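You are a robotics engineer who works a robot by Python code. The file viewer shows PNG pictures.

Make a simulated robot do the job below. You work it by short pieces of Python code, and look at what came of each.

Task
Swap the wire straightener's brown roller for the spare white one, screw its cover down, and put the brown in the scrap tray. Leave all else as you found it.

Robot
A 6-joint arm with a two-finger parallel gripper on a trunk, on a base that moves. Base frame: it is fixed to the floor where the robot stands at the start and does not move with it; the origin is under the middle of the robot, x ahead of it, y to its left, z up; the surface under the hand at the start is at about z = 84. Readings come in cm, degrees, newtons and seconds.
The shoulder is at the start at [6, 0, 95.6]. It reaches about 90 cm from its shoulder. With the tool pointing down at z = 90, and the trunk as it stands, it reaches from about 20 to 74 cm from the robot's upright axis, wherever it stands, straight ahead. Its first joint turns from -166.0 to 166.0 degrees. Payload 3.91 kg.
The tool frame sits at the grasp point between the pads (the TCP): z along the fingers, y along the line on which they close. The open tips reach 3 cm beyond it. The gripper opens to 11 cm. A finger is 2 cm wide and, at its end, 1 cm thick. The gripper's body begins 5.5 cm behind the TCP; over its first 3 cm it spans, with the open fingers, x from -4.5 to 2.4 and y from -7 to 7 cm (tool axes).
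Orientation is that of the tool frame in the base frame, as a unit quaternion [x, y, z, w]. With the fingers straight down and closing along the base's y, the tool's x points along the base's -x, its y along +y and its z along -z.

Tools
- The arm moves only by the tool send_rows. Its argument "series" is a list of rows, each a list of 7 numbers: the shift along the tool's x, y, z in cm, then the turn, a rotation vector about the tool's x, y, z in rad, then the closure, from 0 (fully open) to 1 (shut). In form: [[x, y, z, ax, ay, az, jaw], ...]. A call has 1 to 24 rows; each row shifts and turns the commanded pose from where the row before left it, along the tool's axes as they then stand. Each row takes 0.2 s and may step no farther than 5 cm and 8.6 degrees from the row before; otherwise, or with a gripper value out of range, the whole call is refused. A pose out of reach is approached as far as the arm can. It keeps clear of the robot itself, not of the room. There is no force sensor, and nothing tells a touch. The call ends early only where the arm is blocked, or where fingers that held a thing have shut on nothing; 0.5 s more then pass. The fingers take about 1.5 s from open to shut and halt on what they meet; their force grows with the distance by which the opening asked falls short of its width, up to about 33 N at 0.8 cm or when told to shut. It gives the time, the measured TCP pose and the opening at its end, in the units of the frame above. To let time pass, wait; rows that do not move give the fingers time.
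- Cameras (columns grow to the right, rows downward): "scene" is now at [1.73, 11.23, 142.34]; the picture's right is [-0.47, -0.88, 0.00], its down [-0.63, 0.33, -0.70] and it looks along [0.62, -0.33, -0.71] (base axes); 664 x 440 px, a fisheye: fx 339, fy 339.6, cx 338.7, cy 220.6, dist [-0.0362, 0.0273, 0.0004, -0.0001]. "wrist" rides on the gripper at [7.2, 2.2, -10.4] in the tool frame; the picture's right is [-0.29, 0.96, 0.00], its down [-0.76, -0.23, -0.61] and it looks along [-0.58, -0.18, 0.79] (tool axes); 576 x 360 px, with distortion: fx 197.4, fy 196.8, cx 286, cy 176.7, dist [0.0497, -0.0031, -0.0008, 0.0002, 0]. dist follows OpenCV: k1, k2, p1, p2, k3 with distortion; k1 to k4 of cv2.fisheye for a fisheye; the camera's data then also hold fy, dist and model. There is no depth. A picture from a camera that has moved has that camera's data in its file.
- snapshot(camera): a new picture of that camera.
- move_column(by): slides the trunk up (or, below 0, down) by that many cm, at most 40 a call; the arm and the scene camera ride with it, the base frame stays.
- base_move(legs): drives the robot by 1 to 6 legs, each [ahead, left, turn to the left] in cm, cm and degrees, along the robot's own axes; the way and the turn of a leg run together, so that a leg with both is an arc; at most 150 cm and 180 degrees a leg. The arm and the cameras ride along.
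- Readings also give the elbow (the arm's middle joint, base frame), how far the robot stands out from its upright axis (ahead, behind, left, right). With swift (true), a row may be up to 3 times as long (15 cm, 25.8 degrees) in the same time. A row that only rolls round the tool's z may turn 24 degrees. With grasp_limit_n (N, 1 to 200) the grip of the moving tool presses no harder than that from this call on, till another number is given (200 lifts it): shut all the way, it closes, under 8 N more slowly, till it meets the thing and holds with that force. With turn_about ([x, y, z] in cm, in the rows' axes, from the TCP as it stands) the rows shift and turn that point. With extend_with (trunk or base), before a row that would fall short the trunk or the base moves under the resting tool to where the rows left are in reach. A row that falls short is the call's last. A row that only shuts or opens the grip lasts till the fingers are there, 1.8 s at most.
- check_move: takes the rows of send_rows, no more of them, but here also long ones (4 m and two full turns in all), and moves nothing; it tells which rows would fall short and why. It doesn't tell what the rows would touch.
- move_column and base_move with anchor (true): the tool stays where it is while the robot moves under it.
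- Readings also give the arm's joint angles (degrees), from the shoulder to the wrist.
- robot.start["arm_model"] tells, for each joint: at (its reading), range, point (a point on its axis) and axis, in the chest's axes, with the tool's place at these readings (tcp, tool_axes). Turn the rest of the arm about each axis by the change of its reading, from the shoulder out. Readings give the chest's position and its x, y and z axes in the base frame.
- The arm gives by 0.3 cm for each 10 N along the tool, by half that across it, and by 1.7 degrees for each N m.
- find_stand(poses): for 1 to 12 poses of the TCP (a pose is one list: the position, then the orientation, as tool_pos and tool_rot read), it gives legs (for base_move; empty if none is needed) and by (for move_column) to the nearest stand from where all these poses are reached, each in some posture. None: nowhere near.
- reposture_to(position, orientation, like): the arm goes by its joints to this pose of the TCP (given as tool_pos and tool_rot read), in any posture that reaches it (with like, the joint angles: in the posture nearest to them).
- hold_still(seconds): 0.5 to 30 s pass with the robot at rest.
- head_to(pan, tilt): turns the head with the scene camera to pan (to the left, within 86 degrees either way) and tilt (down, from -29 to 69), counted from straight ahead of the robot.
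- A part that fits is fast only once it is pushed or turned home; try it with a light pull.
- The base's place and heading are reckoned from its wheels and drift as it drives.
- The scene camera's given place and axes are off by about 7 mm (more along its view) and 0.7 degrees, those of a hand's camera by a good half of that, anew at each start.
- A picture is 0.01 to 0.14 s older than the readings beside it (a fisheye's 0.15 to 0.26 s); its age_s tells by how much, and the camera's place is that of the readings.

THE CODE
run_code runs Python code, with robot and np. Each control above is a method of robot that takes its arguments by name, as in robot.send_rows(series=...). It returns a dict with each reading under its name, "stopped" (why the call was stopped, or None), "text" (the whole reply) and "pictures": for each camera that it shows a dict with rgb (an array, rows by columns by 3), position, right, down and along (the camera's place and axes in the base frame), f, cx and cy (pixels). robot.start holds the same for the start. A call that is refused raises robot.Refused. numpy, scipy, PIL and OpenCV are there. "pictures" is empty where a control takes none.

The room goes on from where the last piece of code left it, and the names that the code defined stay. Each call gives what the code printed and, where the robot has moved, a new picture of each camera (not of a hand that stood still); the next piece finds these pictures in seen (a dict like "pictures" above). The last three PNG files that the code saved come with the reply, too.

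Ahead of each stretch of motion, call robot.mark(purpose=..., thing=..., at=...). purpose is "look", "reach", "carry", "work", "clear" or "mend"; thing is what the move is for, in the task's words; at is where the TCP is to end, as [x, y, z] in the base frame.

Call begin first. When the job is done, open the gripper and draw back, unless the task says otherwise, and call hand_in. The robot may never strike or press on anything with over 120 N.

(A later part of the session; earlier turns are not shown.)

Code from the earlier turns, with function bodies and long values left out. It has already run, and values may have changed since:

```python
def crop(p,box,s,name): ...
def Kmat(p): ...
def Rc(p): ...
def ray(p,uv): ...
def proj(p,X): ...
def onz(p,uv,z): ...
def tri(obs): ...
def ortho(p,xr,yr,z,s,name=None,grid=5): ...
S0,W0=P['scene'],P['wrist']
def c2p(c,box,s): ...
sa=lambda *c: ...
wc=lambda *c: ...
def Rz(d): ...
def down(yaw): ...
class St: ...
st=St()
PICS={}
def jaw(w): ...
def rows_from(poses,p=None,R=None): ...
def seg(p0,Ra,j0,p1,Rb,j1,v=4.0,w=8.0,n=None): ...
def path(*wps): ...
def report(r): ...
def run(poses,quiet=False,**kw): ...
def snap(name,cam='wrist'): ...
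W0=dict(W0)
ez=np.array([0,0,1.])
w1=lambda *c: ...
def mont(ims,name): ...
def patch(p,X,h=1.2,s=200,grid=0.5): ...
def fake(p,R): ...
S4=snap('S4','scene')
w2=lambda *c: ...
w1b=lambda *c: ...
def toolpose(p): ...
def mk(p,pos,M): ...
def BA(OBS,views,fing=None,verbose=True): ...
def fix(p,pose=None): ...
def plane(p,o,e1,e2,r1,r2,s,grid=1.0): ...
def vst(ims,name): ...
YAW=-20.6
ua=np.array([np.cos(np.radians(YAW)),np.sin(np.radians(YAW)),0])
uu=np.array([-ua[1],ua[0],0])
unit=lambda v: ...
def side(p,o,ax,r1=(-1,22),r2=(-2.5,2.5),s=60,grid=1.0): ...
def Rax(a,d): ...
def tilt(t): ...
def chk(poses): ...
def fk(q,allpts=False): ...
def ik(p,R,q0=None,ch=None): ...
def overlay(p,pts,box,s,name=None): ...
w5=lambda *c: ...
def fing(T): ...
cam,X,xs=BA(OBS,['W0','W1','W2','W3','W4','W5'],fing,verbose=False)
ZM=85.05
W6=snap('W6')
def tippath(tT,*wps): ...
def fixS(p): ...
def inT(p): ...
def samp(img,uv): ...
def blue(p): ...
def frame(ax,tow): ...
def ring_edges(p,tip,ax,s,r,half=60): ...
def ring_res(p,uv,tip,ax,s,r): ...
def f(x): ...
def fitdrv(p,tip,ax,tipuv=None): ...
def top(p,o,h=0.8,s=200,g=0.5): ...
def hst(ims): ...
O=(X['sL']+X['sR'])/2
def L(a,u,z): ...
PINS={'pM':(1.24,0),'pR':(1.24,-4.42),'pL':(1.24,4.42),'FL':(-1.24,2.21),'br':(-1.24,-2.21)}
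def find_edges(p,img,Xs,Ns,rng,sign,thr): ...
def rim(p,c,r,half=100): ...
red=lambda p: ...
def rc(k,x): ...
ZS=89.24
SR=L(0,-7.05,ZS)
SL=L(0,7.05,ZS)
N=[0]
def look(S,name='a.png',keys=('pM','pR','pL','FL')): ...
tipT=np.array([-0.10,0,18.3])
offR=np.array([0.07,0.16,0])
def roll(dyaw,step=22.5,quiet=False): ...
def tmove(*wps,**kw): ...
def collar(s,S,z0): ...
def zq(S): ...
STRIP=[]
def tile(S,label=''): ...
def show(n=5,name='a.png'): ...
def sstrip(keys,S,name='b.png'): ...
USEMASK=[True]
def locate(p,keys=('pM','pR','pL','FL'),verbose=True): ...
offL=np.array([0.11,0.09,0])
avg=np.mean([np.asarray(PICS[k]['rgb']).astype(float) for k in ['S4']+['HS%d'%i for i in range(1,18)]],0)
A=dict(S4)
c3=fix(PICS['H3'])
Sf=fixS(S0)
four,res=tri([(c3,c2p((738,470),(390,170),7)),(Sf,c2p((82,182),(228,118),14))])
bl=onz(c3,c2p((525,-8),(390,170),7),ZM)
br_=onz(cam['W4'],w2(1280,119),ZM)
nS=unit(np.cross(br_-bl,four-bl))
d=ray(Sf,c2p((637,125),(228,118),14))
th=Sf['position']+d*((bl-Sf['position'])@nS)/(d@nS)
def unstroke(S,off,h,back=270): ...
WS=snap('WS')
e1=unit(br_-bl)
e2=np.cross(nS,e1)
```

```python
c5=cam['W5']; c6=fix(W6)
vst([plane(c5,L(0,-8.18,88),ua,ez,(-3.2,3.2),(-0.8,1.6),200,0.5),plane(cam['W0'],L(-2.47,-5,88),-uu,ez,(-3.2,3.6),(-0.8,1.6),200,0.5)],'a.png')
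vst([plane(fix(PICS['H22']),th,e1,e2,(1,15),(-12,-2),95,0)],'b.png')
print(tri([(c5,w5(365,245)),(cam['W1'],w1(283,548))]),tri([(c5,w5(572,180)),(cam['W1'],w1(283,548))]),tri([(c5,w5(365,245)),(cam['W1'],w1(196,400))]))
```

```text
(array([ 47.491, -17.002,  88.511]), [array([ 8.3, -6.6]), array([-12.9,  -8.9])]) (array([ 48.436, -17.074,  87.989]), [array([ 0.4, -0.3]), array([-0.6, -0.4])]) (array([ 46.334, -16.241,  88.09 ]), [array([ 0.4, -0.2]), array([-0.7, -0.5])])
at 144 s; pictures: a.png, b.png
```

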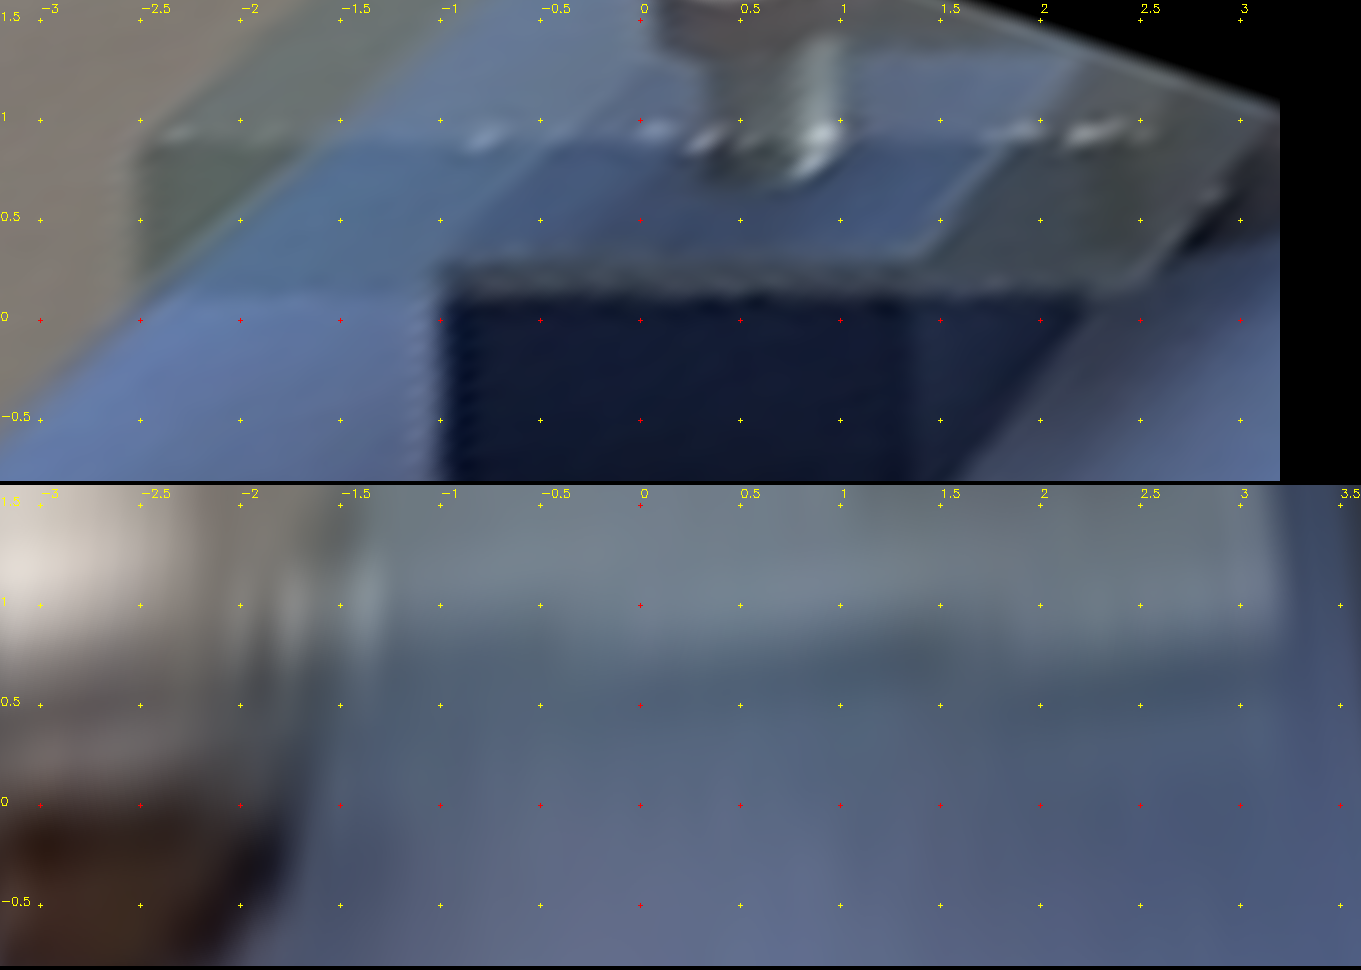

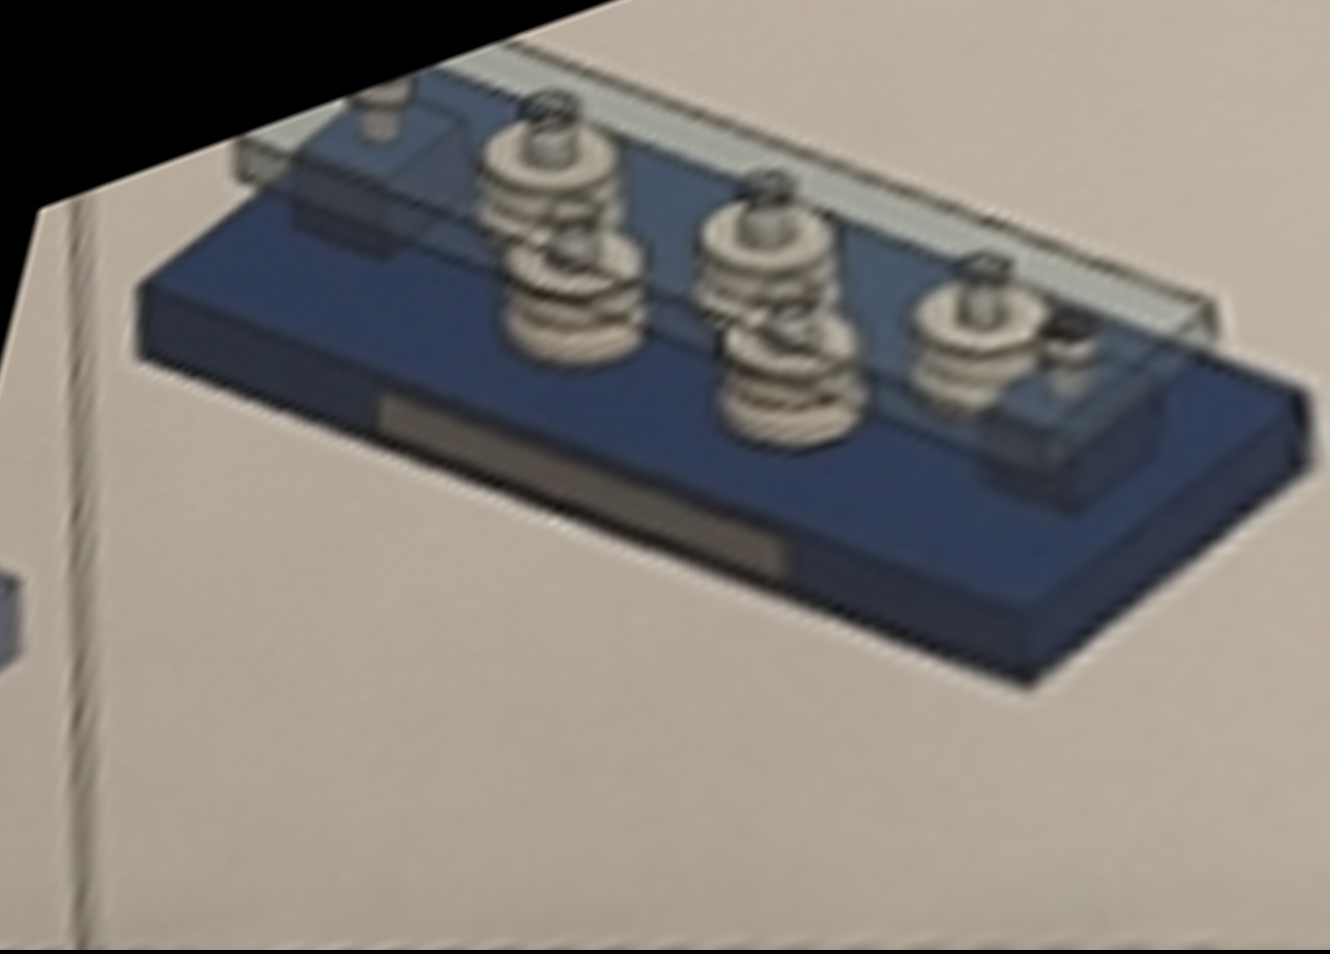

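```python
def hop(A,B,y1,arc=1.2,n=None):
    y0=st.yaw; n=n or int(max(6,np.ceil(abs(y1-y0)/23))); wps=[]
    for t in np.arange(1,n+1)/n:
        s=t*t*(3-2*t); wps.append(dict(p=A*(1-s)+B*s+ez*arc*np.sin(np.pi*t),yaw=y0+(y1-y0)*t,n=1))
    return tmove(*wps,swift=True)
tipnow=lambda:st.p+st.R.apply(tipT)
robot.mark(purpose='carry',thing="screwdriver to the cover's right screw",at=(SR+ez*19.5).tolist())
hop(tipnow(),SR+offR+ez*1.2,-128.6); e=look(SR)
```

```text
t 146.9 cmd [ 47.79  -15.569 108.74 ] err [ 0.16  -0.221 -0.13 ] roterr [0.207 0.099 0.808] w 3.12 q [20.7, 22.4, 0.0, 64.5, 0.1, 93.2, 107.1] stopped None
loc [ 0.003 -0.014  0.055 -0.105] n 75 med 0.09861791605910351
H38 tip-target [ 0.137 -0.089  1.227]  cmd tip-target [0.07 0.16 1.2 ]
at 147 s; pictures: scene, wrist, a.png
```

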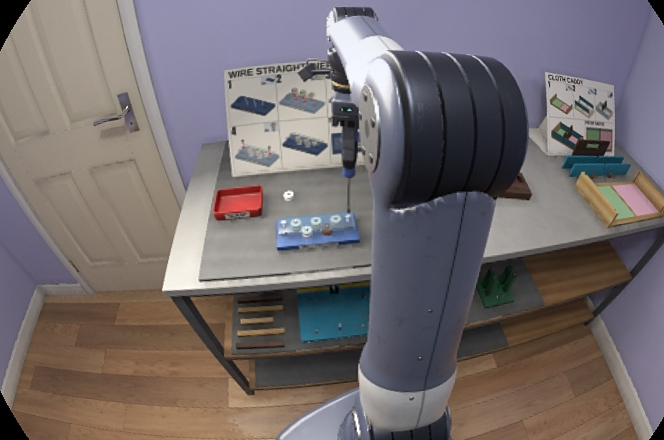

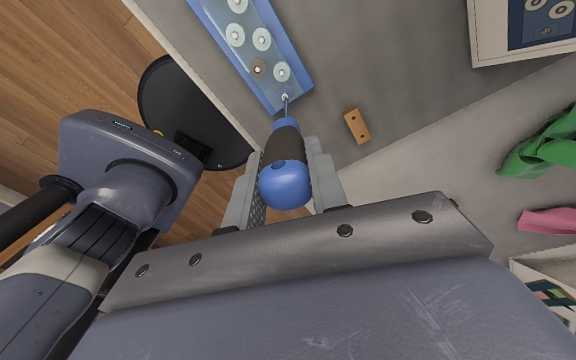

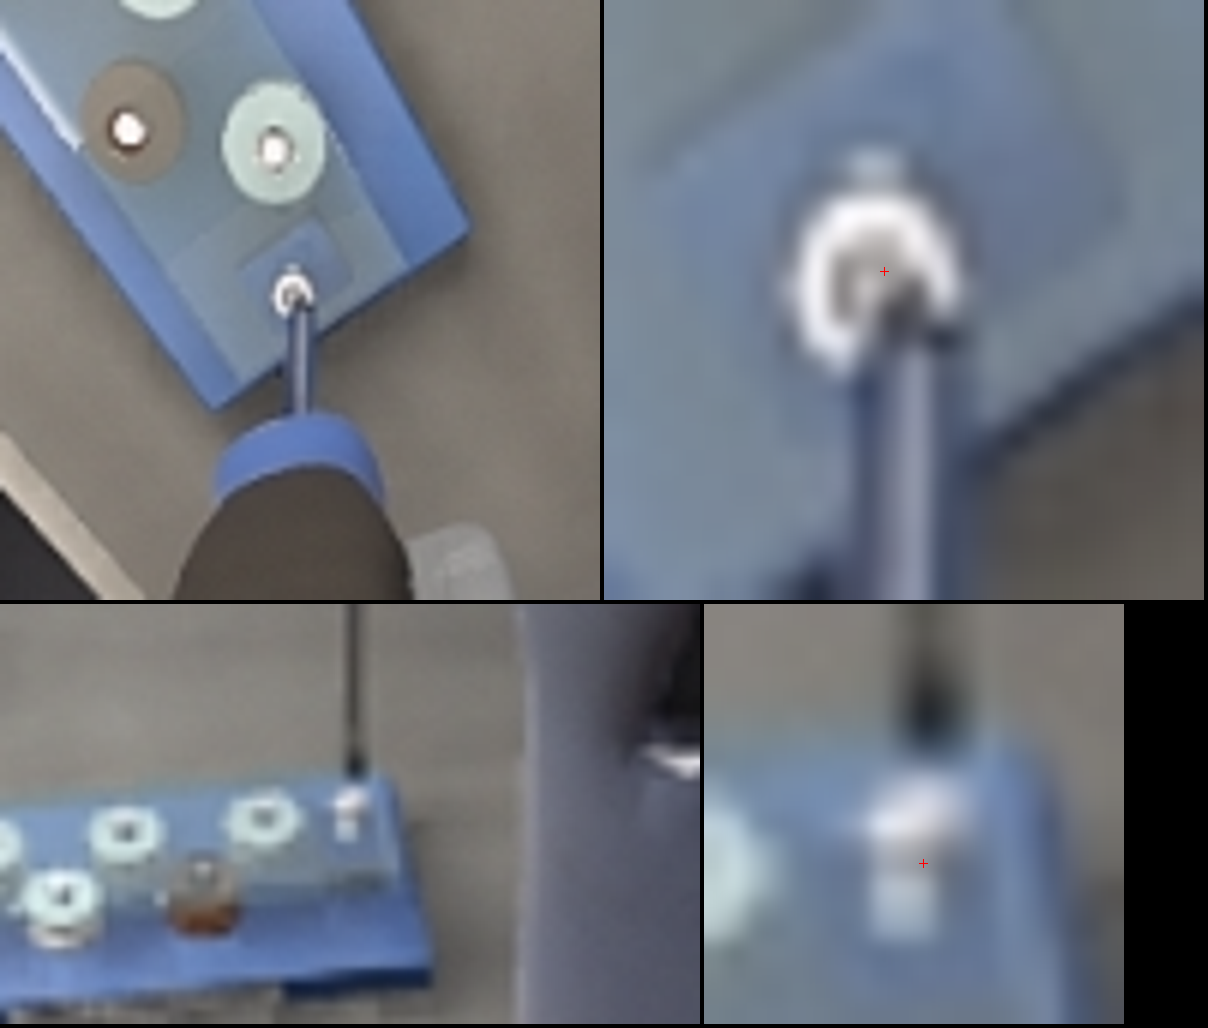

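```python
robot.mark(purpose='work',thing="cover's right screw",at=(SR+ez*18.4).tolist())
unstroke(SR,offR,0.42,back=0)
show(4); sstrip(['H'+'S%d'%i for i in (1,14,16,17,38,39,40)],SR)
```

```text
H39 hover tip-S [ 0.136 -0.088  1.231] cmd [0.07 0.16 1.2 ]
  seated 0.28 0.38 cmd 0.1
  H40 up tip-S [0.094 0.051 1.224] cmd [0.07 0.16 1.22]
at 152 s; pictures: scene, wrist, a.png, b.png
```

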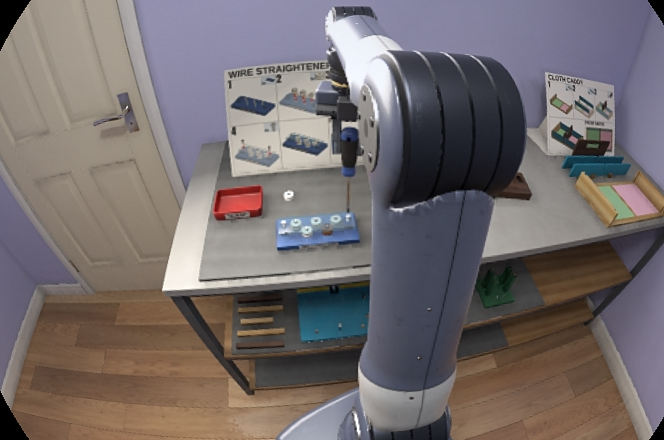

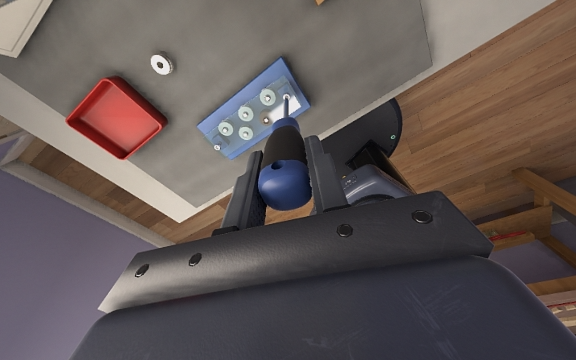

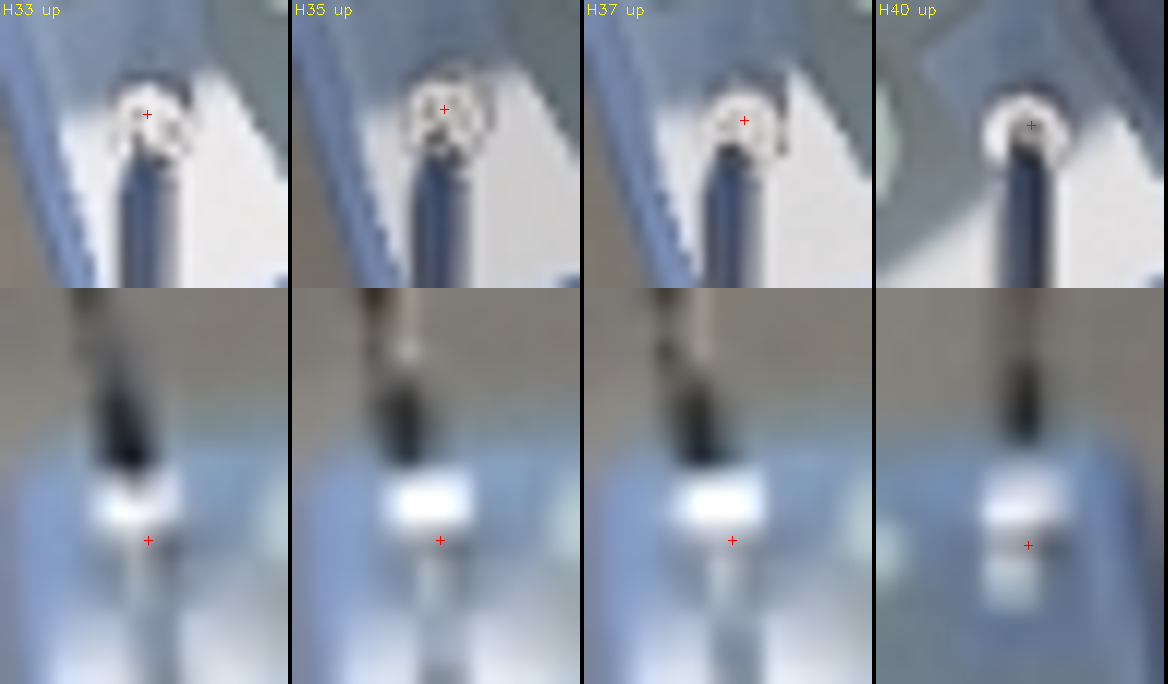

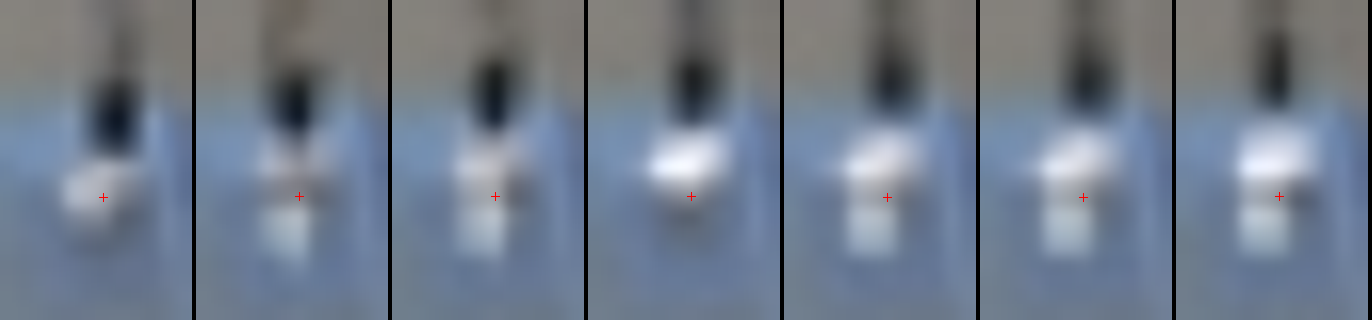

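```python
def vside(k,S,s=150):
    c=fix(PICS[k],locate(PICS[k],verbose=False)); e=unit(np.cross(S-c['position'],ez)); return plane(c,S,e,ez,(-0.9,0.9),(-1.6,2.0),s,0.5)
vst([hst([vside(k,SL) for k in ['H13','H15','H17','H40']]),hst([vside(k,SR) for k in ['H21','H25','H33','H37']])],'a.png')
def cen(k,S):
    c=fix(PICS[k],locate(PICS[k],verbose=False)); u=proj(c,S+ez*0.2); y,x=np.mgrid[:360,:576]; R_=red(c)
    for it in range(3):
        m=np.hypot(x-u[0],y-u[1])<4.5; w=np.clip(R_-np.median(R_[(np.hypot(x-u[0],y-u[1])<7)&~m])-15,0,40)*m; u=np.array([(w*x).sum(),(w*y).sum()])/w.sum()
    a=proj(c,S); d=proj(c,S+ez)-a; return round((u-a)@d/(d@d),2)
print([(k,cen(k,SL)) for k in ['H4','H5','H7','H9','H11','H13','H15','H17','B39','H40']])
```

```text
[('H4', np.float64(0.04)), ('H5', np.float64(-0.04)), ('H7', np.float64(-0.03)), ('H9', np.float64(-0.05)), ('H11', np.float64(-0.0)), ('H13', np.float64(-0.04)), ('H15', np.float64(0.02)), ('H17', np.float64(-0.05)), ('B39', np.float64(0.59)), ('H40', np.float64(0.48))]
at 152 s; pictures: a.png
```

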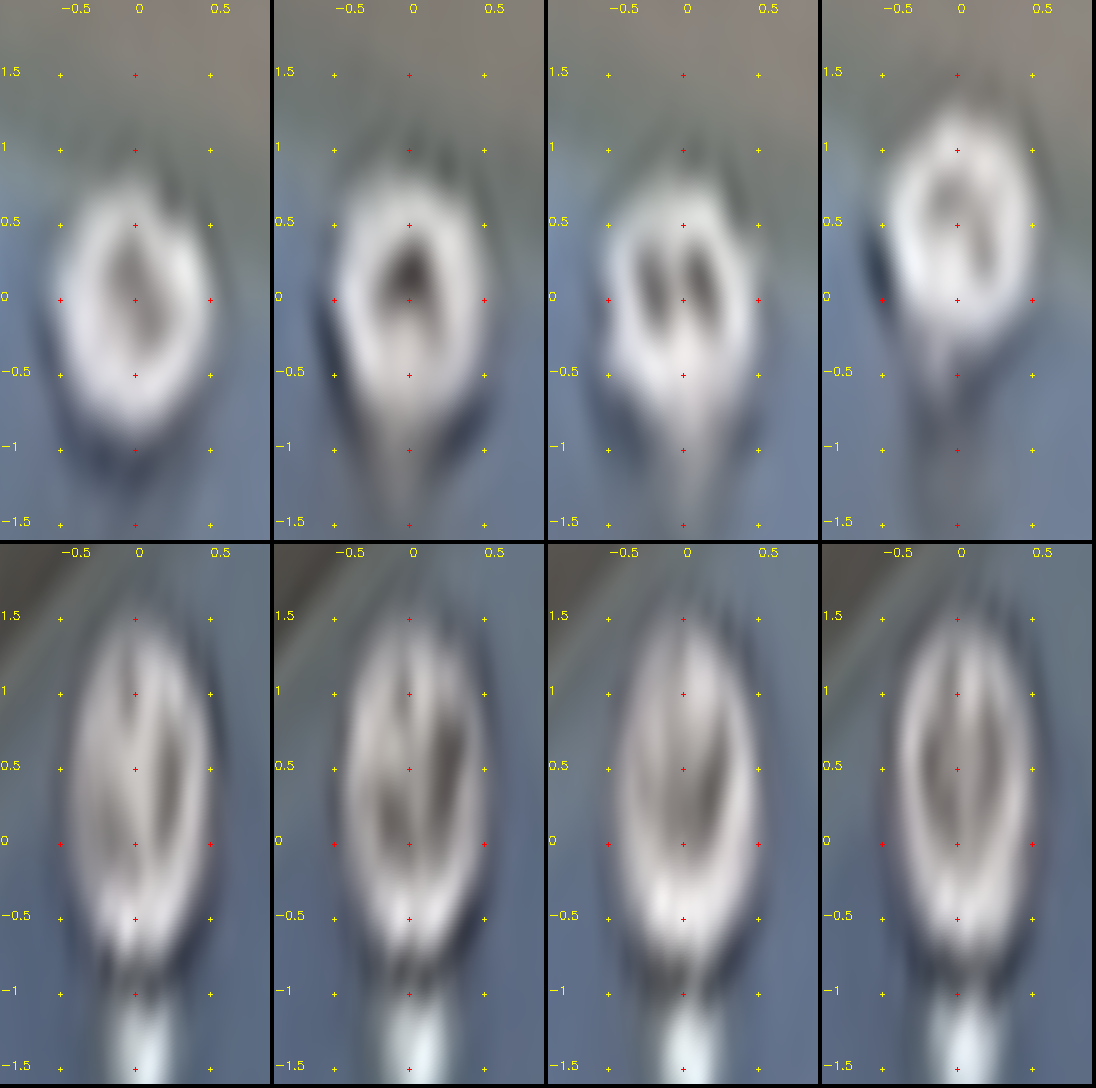

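```python
unstroke(SR,offR,0.50)
show(4); sstrip(['H'+'S%d'%i for i in (1,6,8,10,39,40,41,42)],SR)
```

```text
H41 hover tip-S [ 0.127 -0.021  1.341] cmd [0.07 0.16 1.22]
  seated 0.38 0.4 cmd 0.18
  H42 up tip-S [-0.095  0.006  1.464] cmd [0.07 0.16 1.3 ]
at 159 s; pictures: scene, wrist, a.png, b.png
```

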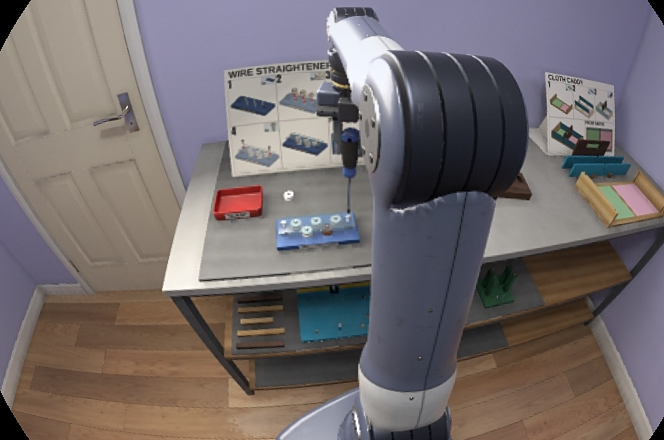

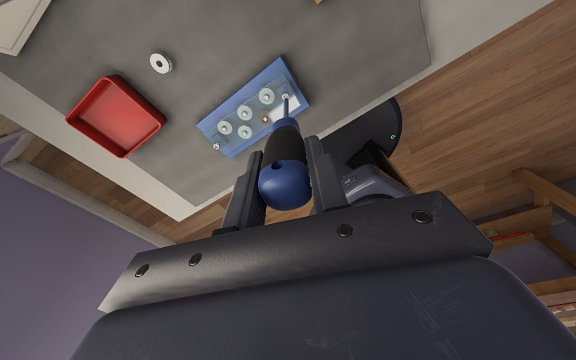

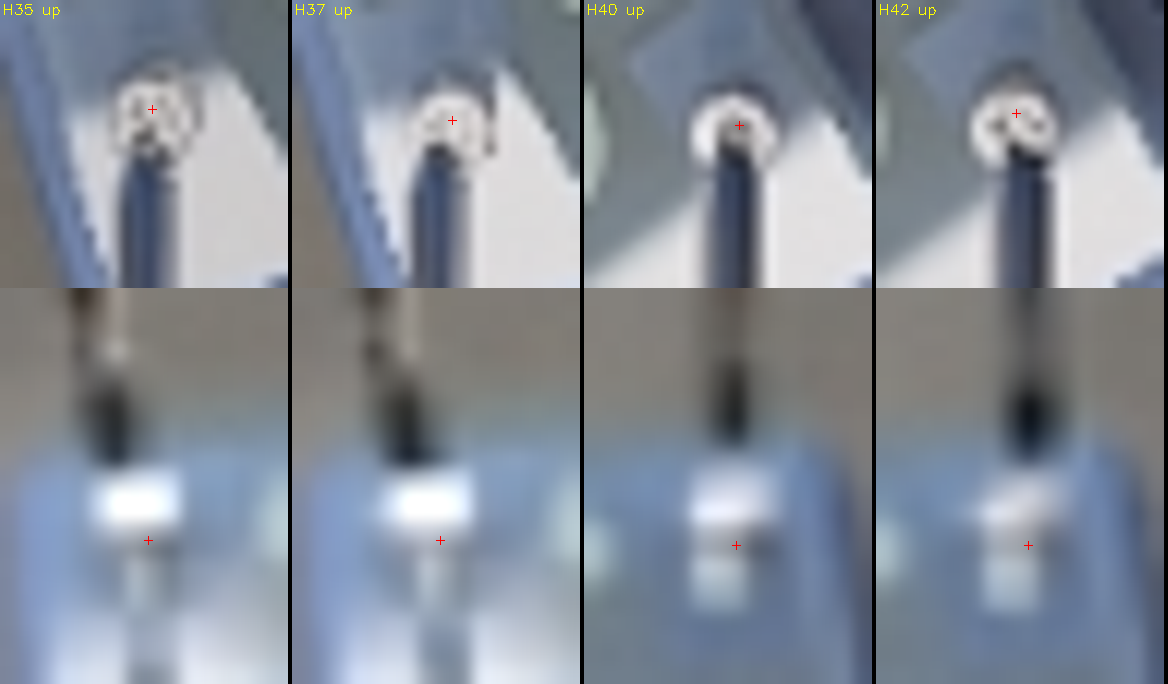

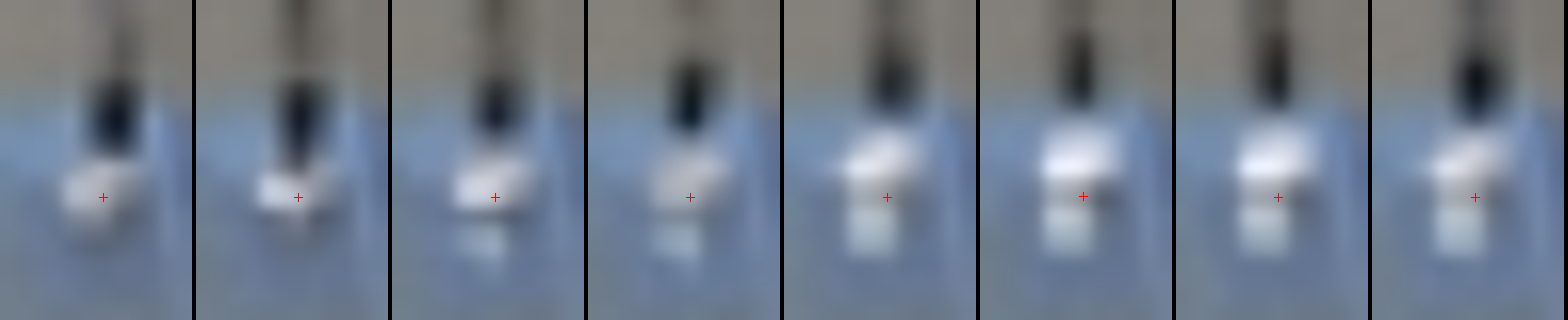

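```python
u=np.round(proj(fixS(S0),SR)).astype(int)
ks=[1,6,8,10,12,14,16,38,41,42]
def pat(k,u=u): 
    a=red(PICS['HS%d'%k]); g=a[232:262,215:262].mean()/120; return a[u[1]-5:u[1]+5,u[0]-4:u[0]+4]/g
print(np.array([[np.sqrt(np.mean((pat(a)[1:]-pat(b)[1:])**2)) for a in ks] for b in ks]).round(0))
for k in ks: print(k,pat(k)[:,2:6].mean(1).round(0))
print(proj(fixS(S0),SR+ez)-proj(fixS(S0),SR))
```

```text
[[ 0. 10. 15. 17. 19. 20. 23. 30. 33. 28.]
 [10.  0. 17. 19. 21. 21. 25. 33. 36. 31.]
 [15. 17.  0.  8. 14. 18. 17. 22. 25. 21.]
 [17. 19.  8.  0. 13. 13. 12. 18. 21. 17.]
 [19. 21. 14. 13.  0. 21. 19. 22. 23. 22.]
 [20. 21. 18. 13. 21.  0. 10. 20. 23. 18.]
 [23. 25. 17. 12. 19. 10.  0. 12. 14.  9.]
 [30. 33. 22. 18. 22. 20. 12.  0.  5.  3.]
 [33. 36. 25. 21. 23. 23. 14.  5.  0.  7.]
 [28. 31. 21. 17. 22. 18.  9.  3.  7.  0.]]
1 [ 49.  54.  75. 112. 121. 113.  88.  74.  68.  73.]
6 [ 48.  56.  70.  89. 123. 124.  80.  73.  71.  73.]
8 [ 50.  73.  98. 126. 139. 125.  76.  90.  95.  81.]
10 [ 51.  81. 106. 123. 121. 110.  86.  94.  95.  81.]
12 [ 54.  89. 118. 139. 127. 104.  66.  64.  68.  74.]
14 [ 47.  80. 103. 112.  92.  89. 109. 104.  94.  81.]
16 [ 61.  96. 120. 130. 111. 103. 113. 106.  94.  78.]
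38 [ 81. 118. 143. 151. 120. 104. 113. 108.  97.  76.]
41 [ 95. 125. 148. 162. 120. 102. 116. 107.  94.  75.]
42 [ 72. 111. 136. 144. 117. 104. 114. 109.  99.  77.]
[ 0.107 -3.256]
at 159 s; pictures: none, as the robot has not moved
```

```python
T1=L(13.0,-1.5,ZM); YB=YAW+90
piv=np.array([0,0,0.8]); Rr=tipT[2]-piv[2]
def arc(Tp,deg,r): a=np.radians(deg); return Tp+r*(ez*np.cos(a)-uu*np.sin(a))
robot.mark(purpose='carry',thing="screwdriver",at=(arc(T1,83,Rr-0.3)+ez*0.8).tolist())
t=tipnow(); y0=st.yaw
tmove(dict(p=t+ez*0.8,yaw=y0-6,n=1),dict(p=L(6,-4.5,91),yaw=y0-38,n=4),dict(p=T1+ez*1.5,yaw=YB,n=4),dict(p=T1+ez*0.1,n=3))
c0=st.p+st.R.apply(piv)
run(tippath(piv,dict(n=2),dict(p=c0-ez*0.3,n=1),*[dict(p=arc(T1,d,Rr-0.25),n=1) for d in (2,6,12,20,28,35)]),grasp_limit_n=4)
w=snap('L1'); s=snap('LS1','scene')
mont([overlay(fix(w),{'T1':T1},(200,50,380,230),4),overlay(fixS(s),{'T1':T1},(280,110,400,230),6)],'a.png')
```

```text
t 162.7 cmd [ 61.744 -15.279 103.45 ] err [0.266 0.089 0.05 ] roterr [-0.065  0.094  0.65 ] w 3.12 q [15.2, 46.1, 0.0, 37.0, 0.0, 96.9, -85.3] stopped None
t 165.0 cmd [ 58.298 -24.447  99.98 ] err [0.162 0.017 0.09 ] roterr [0.094 0.065 0.65 ] w 3.18 q [25.0, 46.2, 0.0, 42.6, 0.1, 91.3, -95.0] stopped None
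at 165 s; pictures: scene, wrist, a.png
```

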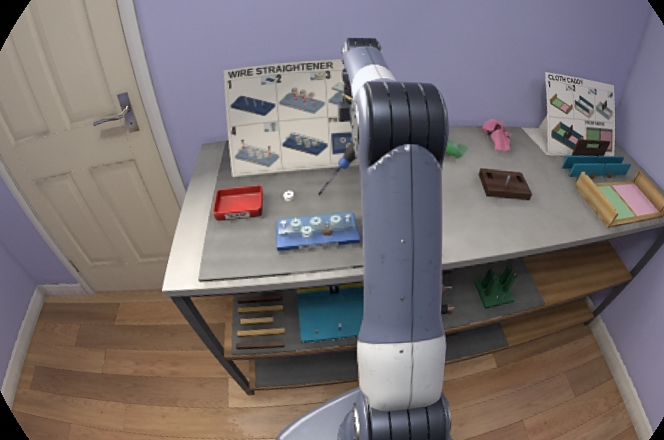

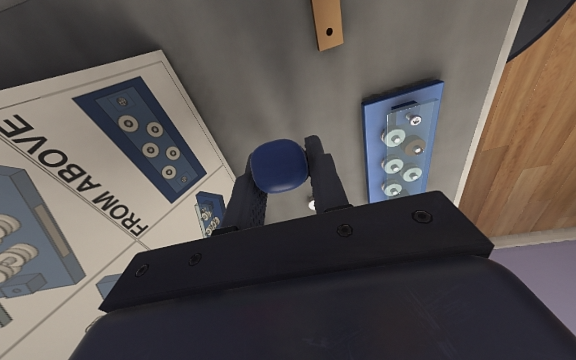

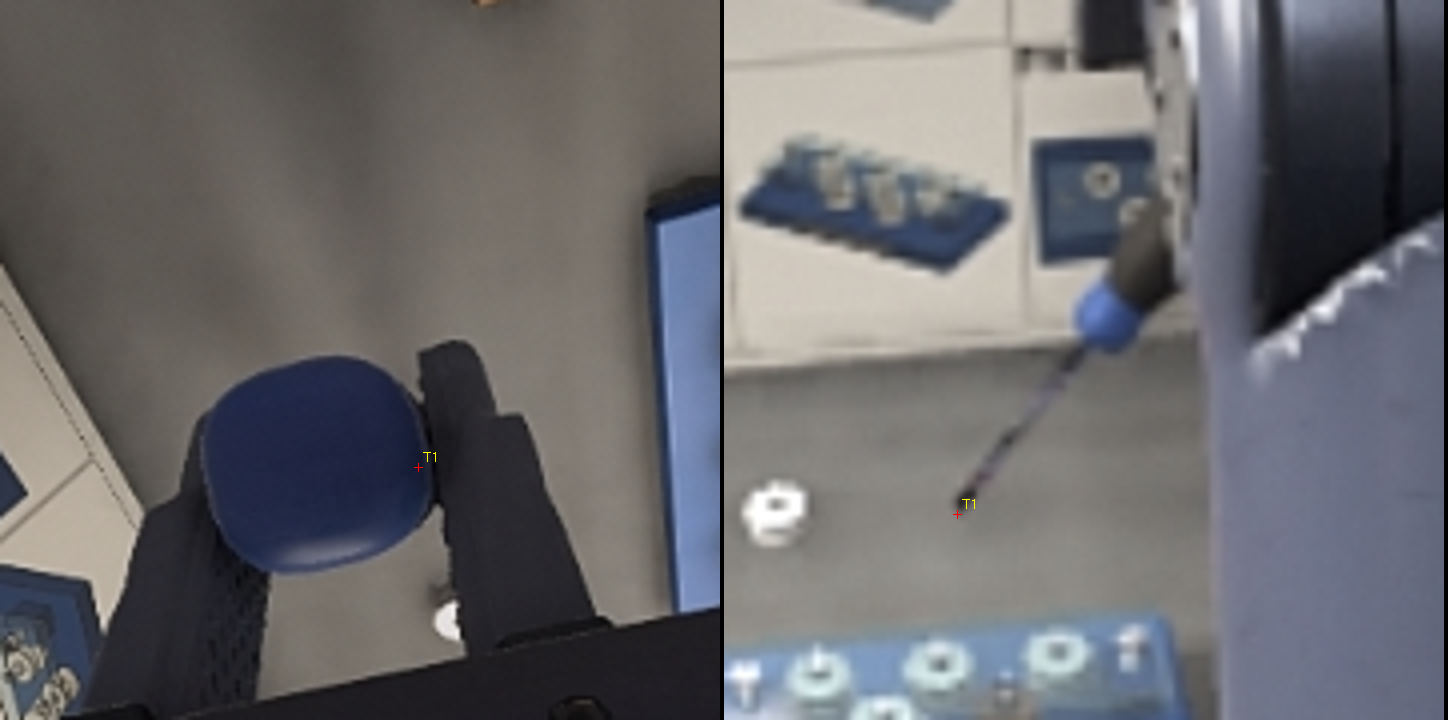

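```python
run(tippath(piv,*[dict(p=arc(T1,d,Rr-0.25),n=1) for d in (41,49,57,65,72,77,80.5,82,82.7)]))
w=snap('L2')
run(path(dict(j=jaw(3.5),n=1),dict(j=jaw(4.6),n=1)))
w3=snap('L3'); s=snap('LS3','scene')
mont([overlay(fix(w),{},(220,80,340,230),4),overlay(fix(w3),{},(220,80,340,230),4),overlay(fixS(s),{'T1':T1},(300,140,420,230),5)],'a.png')
```

```text
t 167.1 cmd [ 55.759 -31.202  88.042] err [ 0.341 -0.028  0.048] roterr [0.094 0.065 0.65 ] w 3.18 q [32.0, 52.7, 0.0, 52.0, 0.1, 75.4, -102.1] stopped None
t 168.0 cmd [ 55.759 -31.202  88.042] err [0.341 0.002 0.068] roterr [0.094 0.065 0.65 ] w 4.62 q [32.0, 52.8, 0.0, 51.9, 0.1, 75.5, -102.1] stopped None
at 168 s; pictures: scene, wrist, a.png
```

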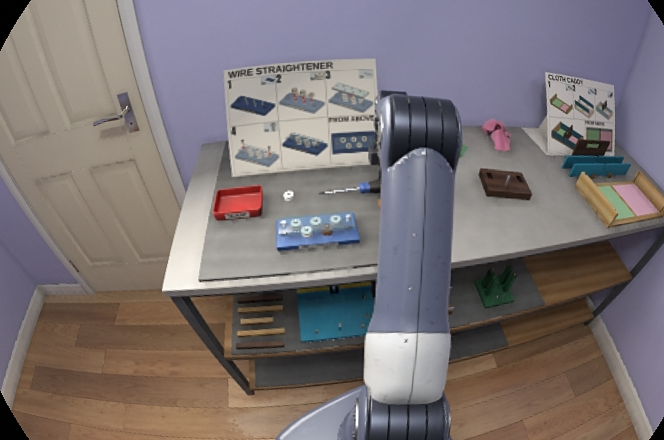

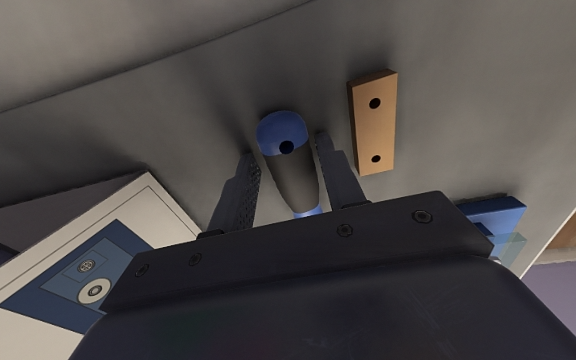

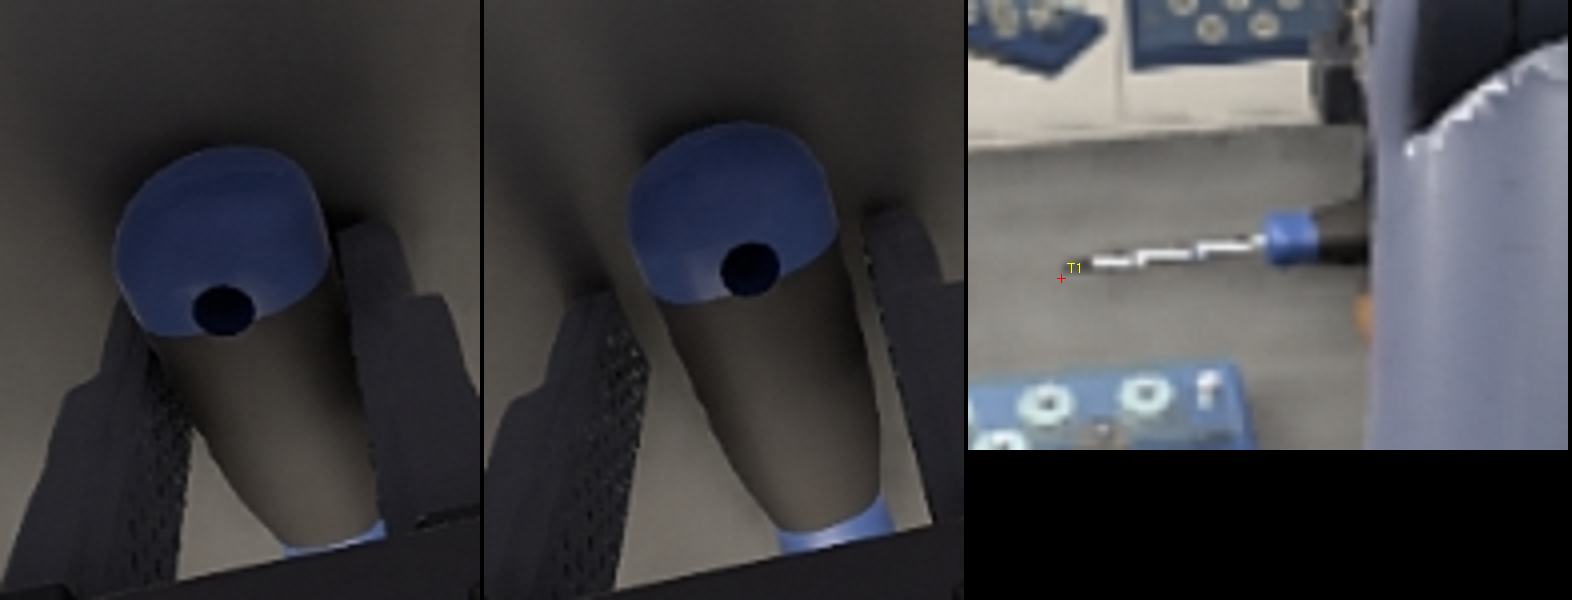

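```python
USEMASK[0]=False; FT=2.8
Pc=L(0,0,88.2+FT)
robot.mark(purpose='reach',thing="cover",at=Pc.tolist())
p=st.p.copy()
run(path(dict(p=p+ez*2,n=1),dict(p=p+ez*5+uu*1,n=1),dict(p=L(9,-13,95.5),j=jaw(5.5),n=2),dict(p=L(1,-1.5,94.5),j=jaw(6.2),n=4),dict(p=Pc+ez*1.6,n=2)))
def LC(p): return np.array([(p-O)@ua,(p-O)@uu,p[2]])
def here(name,keys=('pM','pR','pL','FL')):
    w=snap(name); q,R=locate(w,keys); w['loc']=(q,R); print(name,'tips at',LC(q+R.apply([0,0,FT])),'cmd',LC(st.p+st.R.apply([0,0,FT])),'rot',np.degrees((R*st.R.inv()).as_rotvec())); return fix(w,(q,R))
c=here('C1'); overlay(c,{k:L(*v,88.55) for k,v in PINS.items()}|{'sR':SR+ez*0.42,'sL':SL+ez*0.42},(190,0,380,230),5,'a.png');
```

```text
t 171.2 cmd [50.138 -9.208 92.6  ] err [0.152 0.278 0.21 ] roterr [ 0.225 -0.123  0.65 ] w 6.18 q [11.7, 29.1, 0.0, 83.2, 0.2, 67.5, -81.9] stopped None
loc [-0.006 -0.142 -0.003 -0.183] n 65 med 0.20374255014468262
C1 tips at [ 0.015  0.15  89.991] cmd [ 0.   0.  89.8] rot [ 0.212 -0.159  0.481]
at 171 s; pictures: scene, wrist, a.png
```

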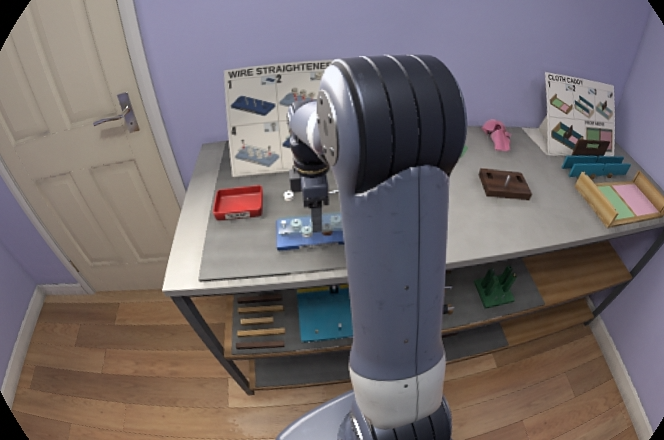

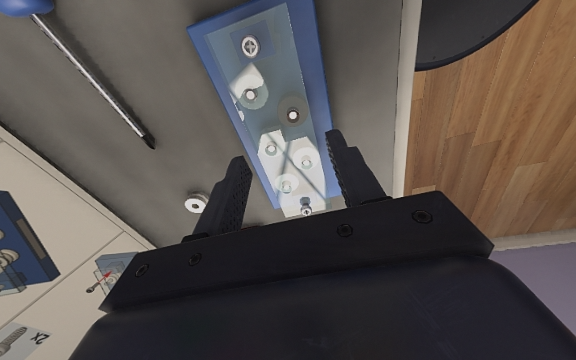

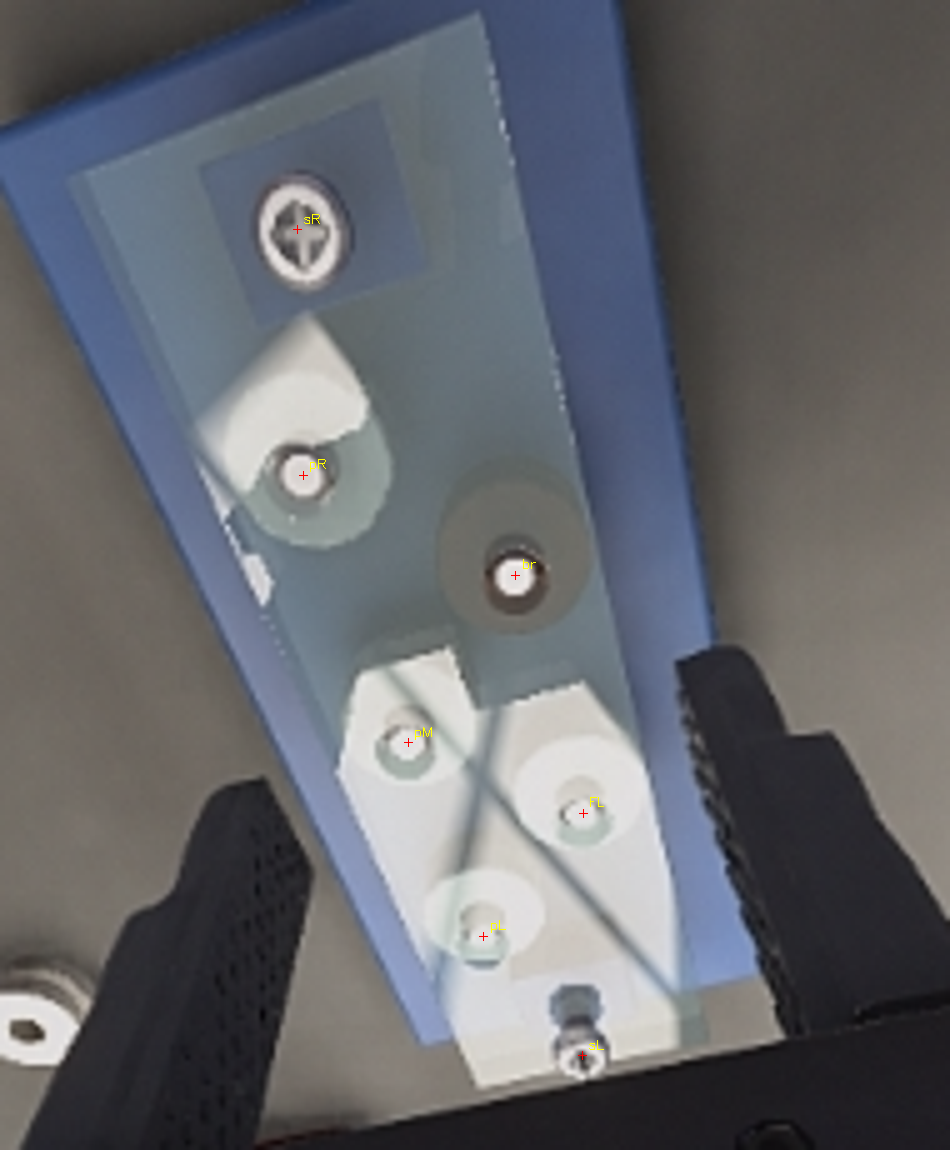

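```python
RC=down(YB-0.45)
run(path(dict(p=Pc-ez*0.15,R=RC,n=3)))
c=here('C2'); PT={k:L(*v,88.55) for k,v in PINS.items()}|{'sR':SR+ez*0.42,'sL':SL+ez*0.42}
q,R=PICS['C2']['loc']; t=LC(q+R.apply([0,0,FT]))
if abs(t[0])<0.1 and abs(t[2]-88.2)<0.15:
    run(path(dict(j=1.0)),grasp_limit_n=12); c3=here('C3')
    mont([overlay(c,PT,(190,0,380,230),4),overlay(c3,PT,(190,0,380,230),4)],'a.png')
else: overlay(c,PT,(190,0,380,230),5,'a.png')
```

```text
t 172.2 cmd [50.138 -9.208 90.85 ] err [0.222 0.048 0.07 ] roterr [ 0.13  -0.189  0.687] w 6.18 q [11.9, 30.6, 0.0, 84.5, 0.2, 64.7, -81.5] stopped None
loc [-0.059 -0.021 -0.02  -0.175] n 67 med 0.1886757466841291
C2 tips at [ 0.1    0.014 88.136] cmd [ 0.    0.   88.05] rot [ 0.193 -0.186  0.502]
t 173.9 cmd [50.138 -9.208 90.85 ] err [0.162 0.028 0.21 ] roterr [0.124 0.224 0.527] w 4.94 q [11.8, 30.6, 0.0, 84.4, 0.1, 65.0, -81.3] stopped None
loc [-0.119  0.015 -0.041 -0.157] n 60 med 0.1907573292952558
C3 tips at [ 0.001  0.026 88.195] cmd [ 0.    0.   88.05] rot [0.128 0.124 0.431]
at 174 s; pictures: scene, wrist, a.png
```

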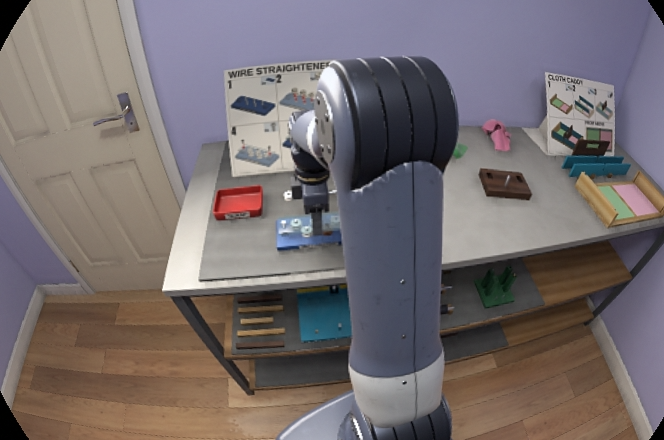

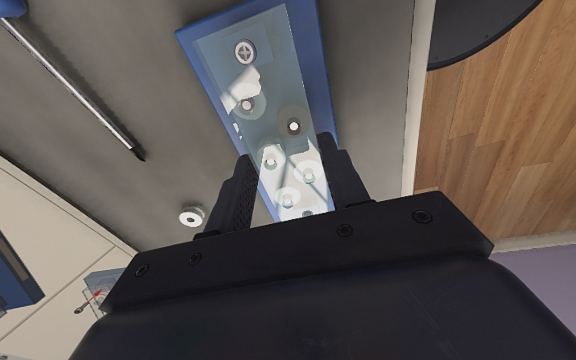

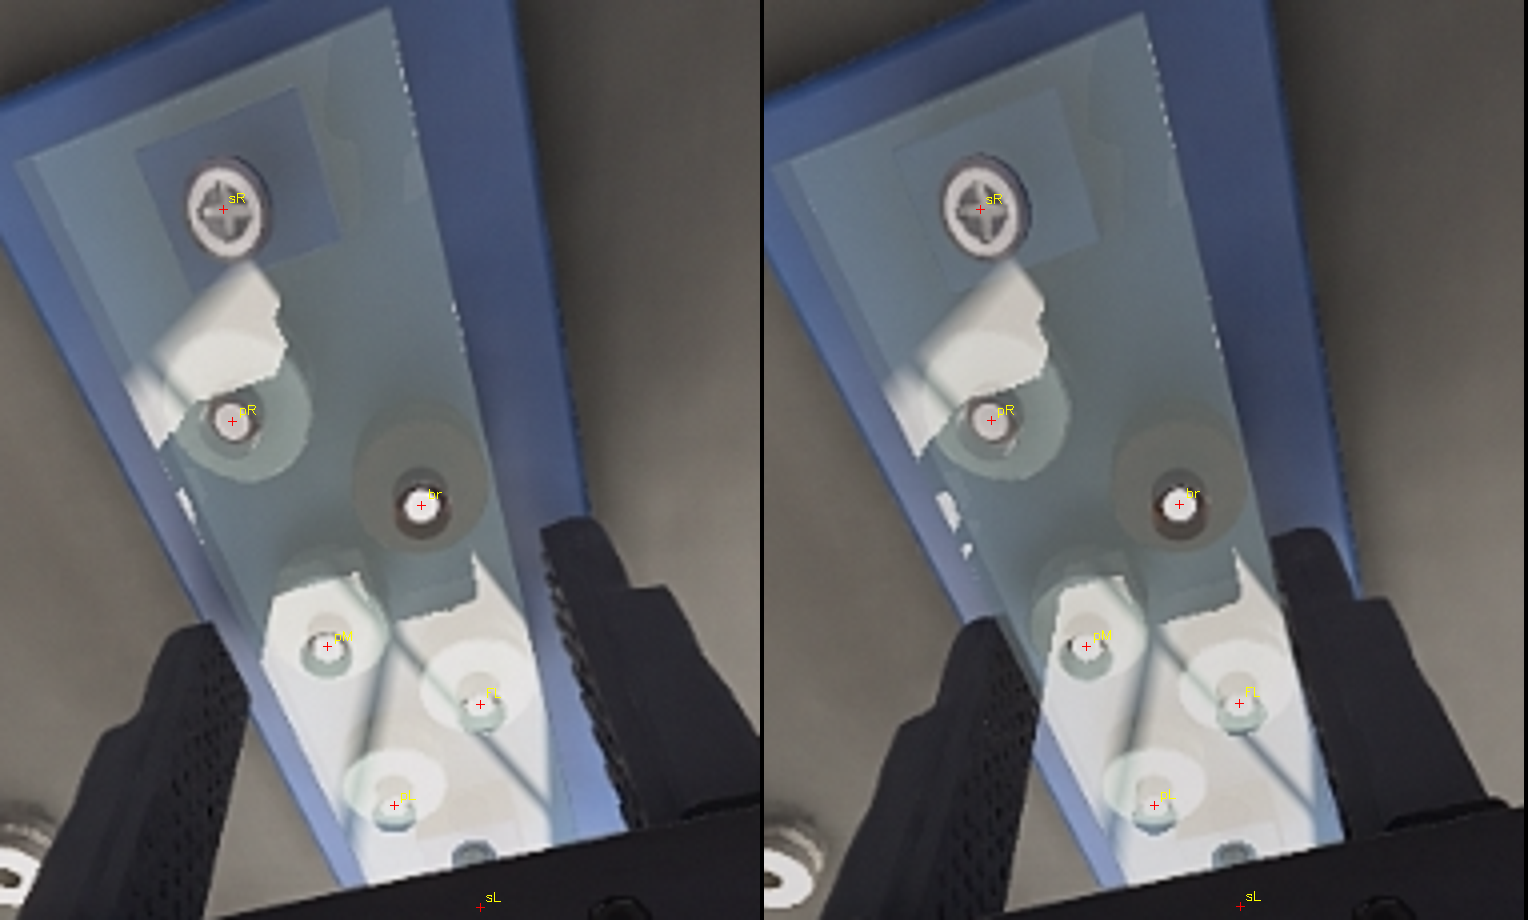

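```python
Pset=L(-10,0,ZM+0.07+FT)
robot.mark(purpose='carry',thing="cover",at=Pset.tolist())
run(path(dict(p=Pc+ez*0.9,n=5)))
c=here('C4'); s=snap('CS4','scene')
mont([overlay(c,PT,(190,0,380,230),4),overlay(fixS(s),{},(265,185,365,265),8)],'a.png')
```

```text
t 175.3 cmd [50.138 -9.208 91.9  ] err [ 0.172 -0.072  0.13 ] roterr [0.094 0.065 0.687] w 4.94 q [11.9, 29.9, 0.0, 83.4, 0.1, 66.7, -81.5] stopped None
loc [-0.025  0.066 -0.026 -0.204] n 77 med 0.18593569456431877
C4 tips at [ 0.115 -0.011 89.244] cmd [ 0.   0.  89.1] rot [0.072 0.061 0.472]
at 175 s; pictures: scene, wrist, a.png
```

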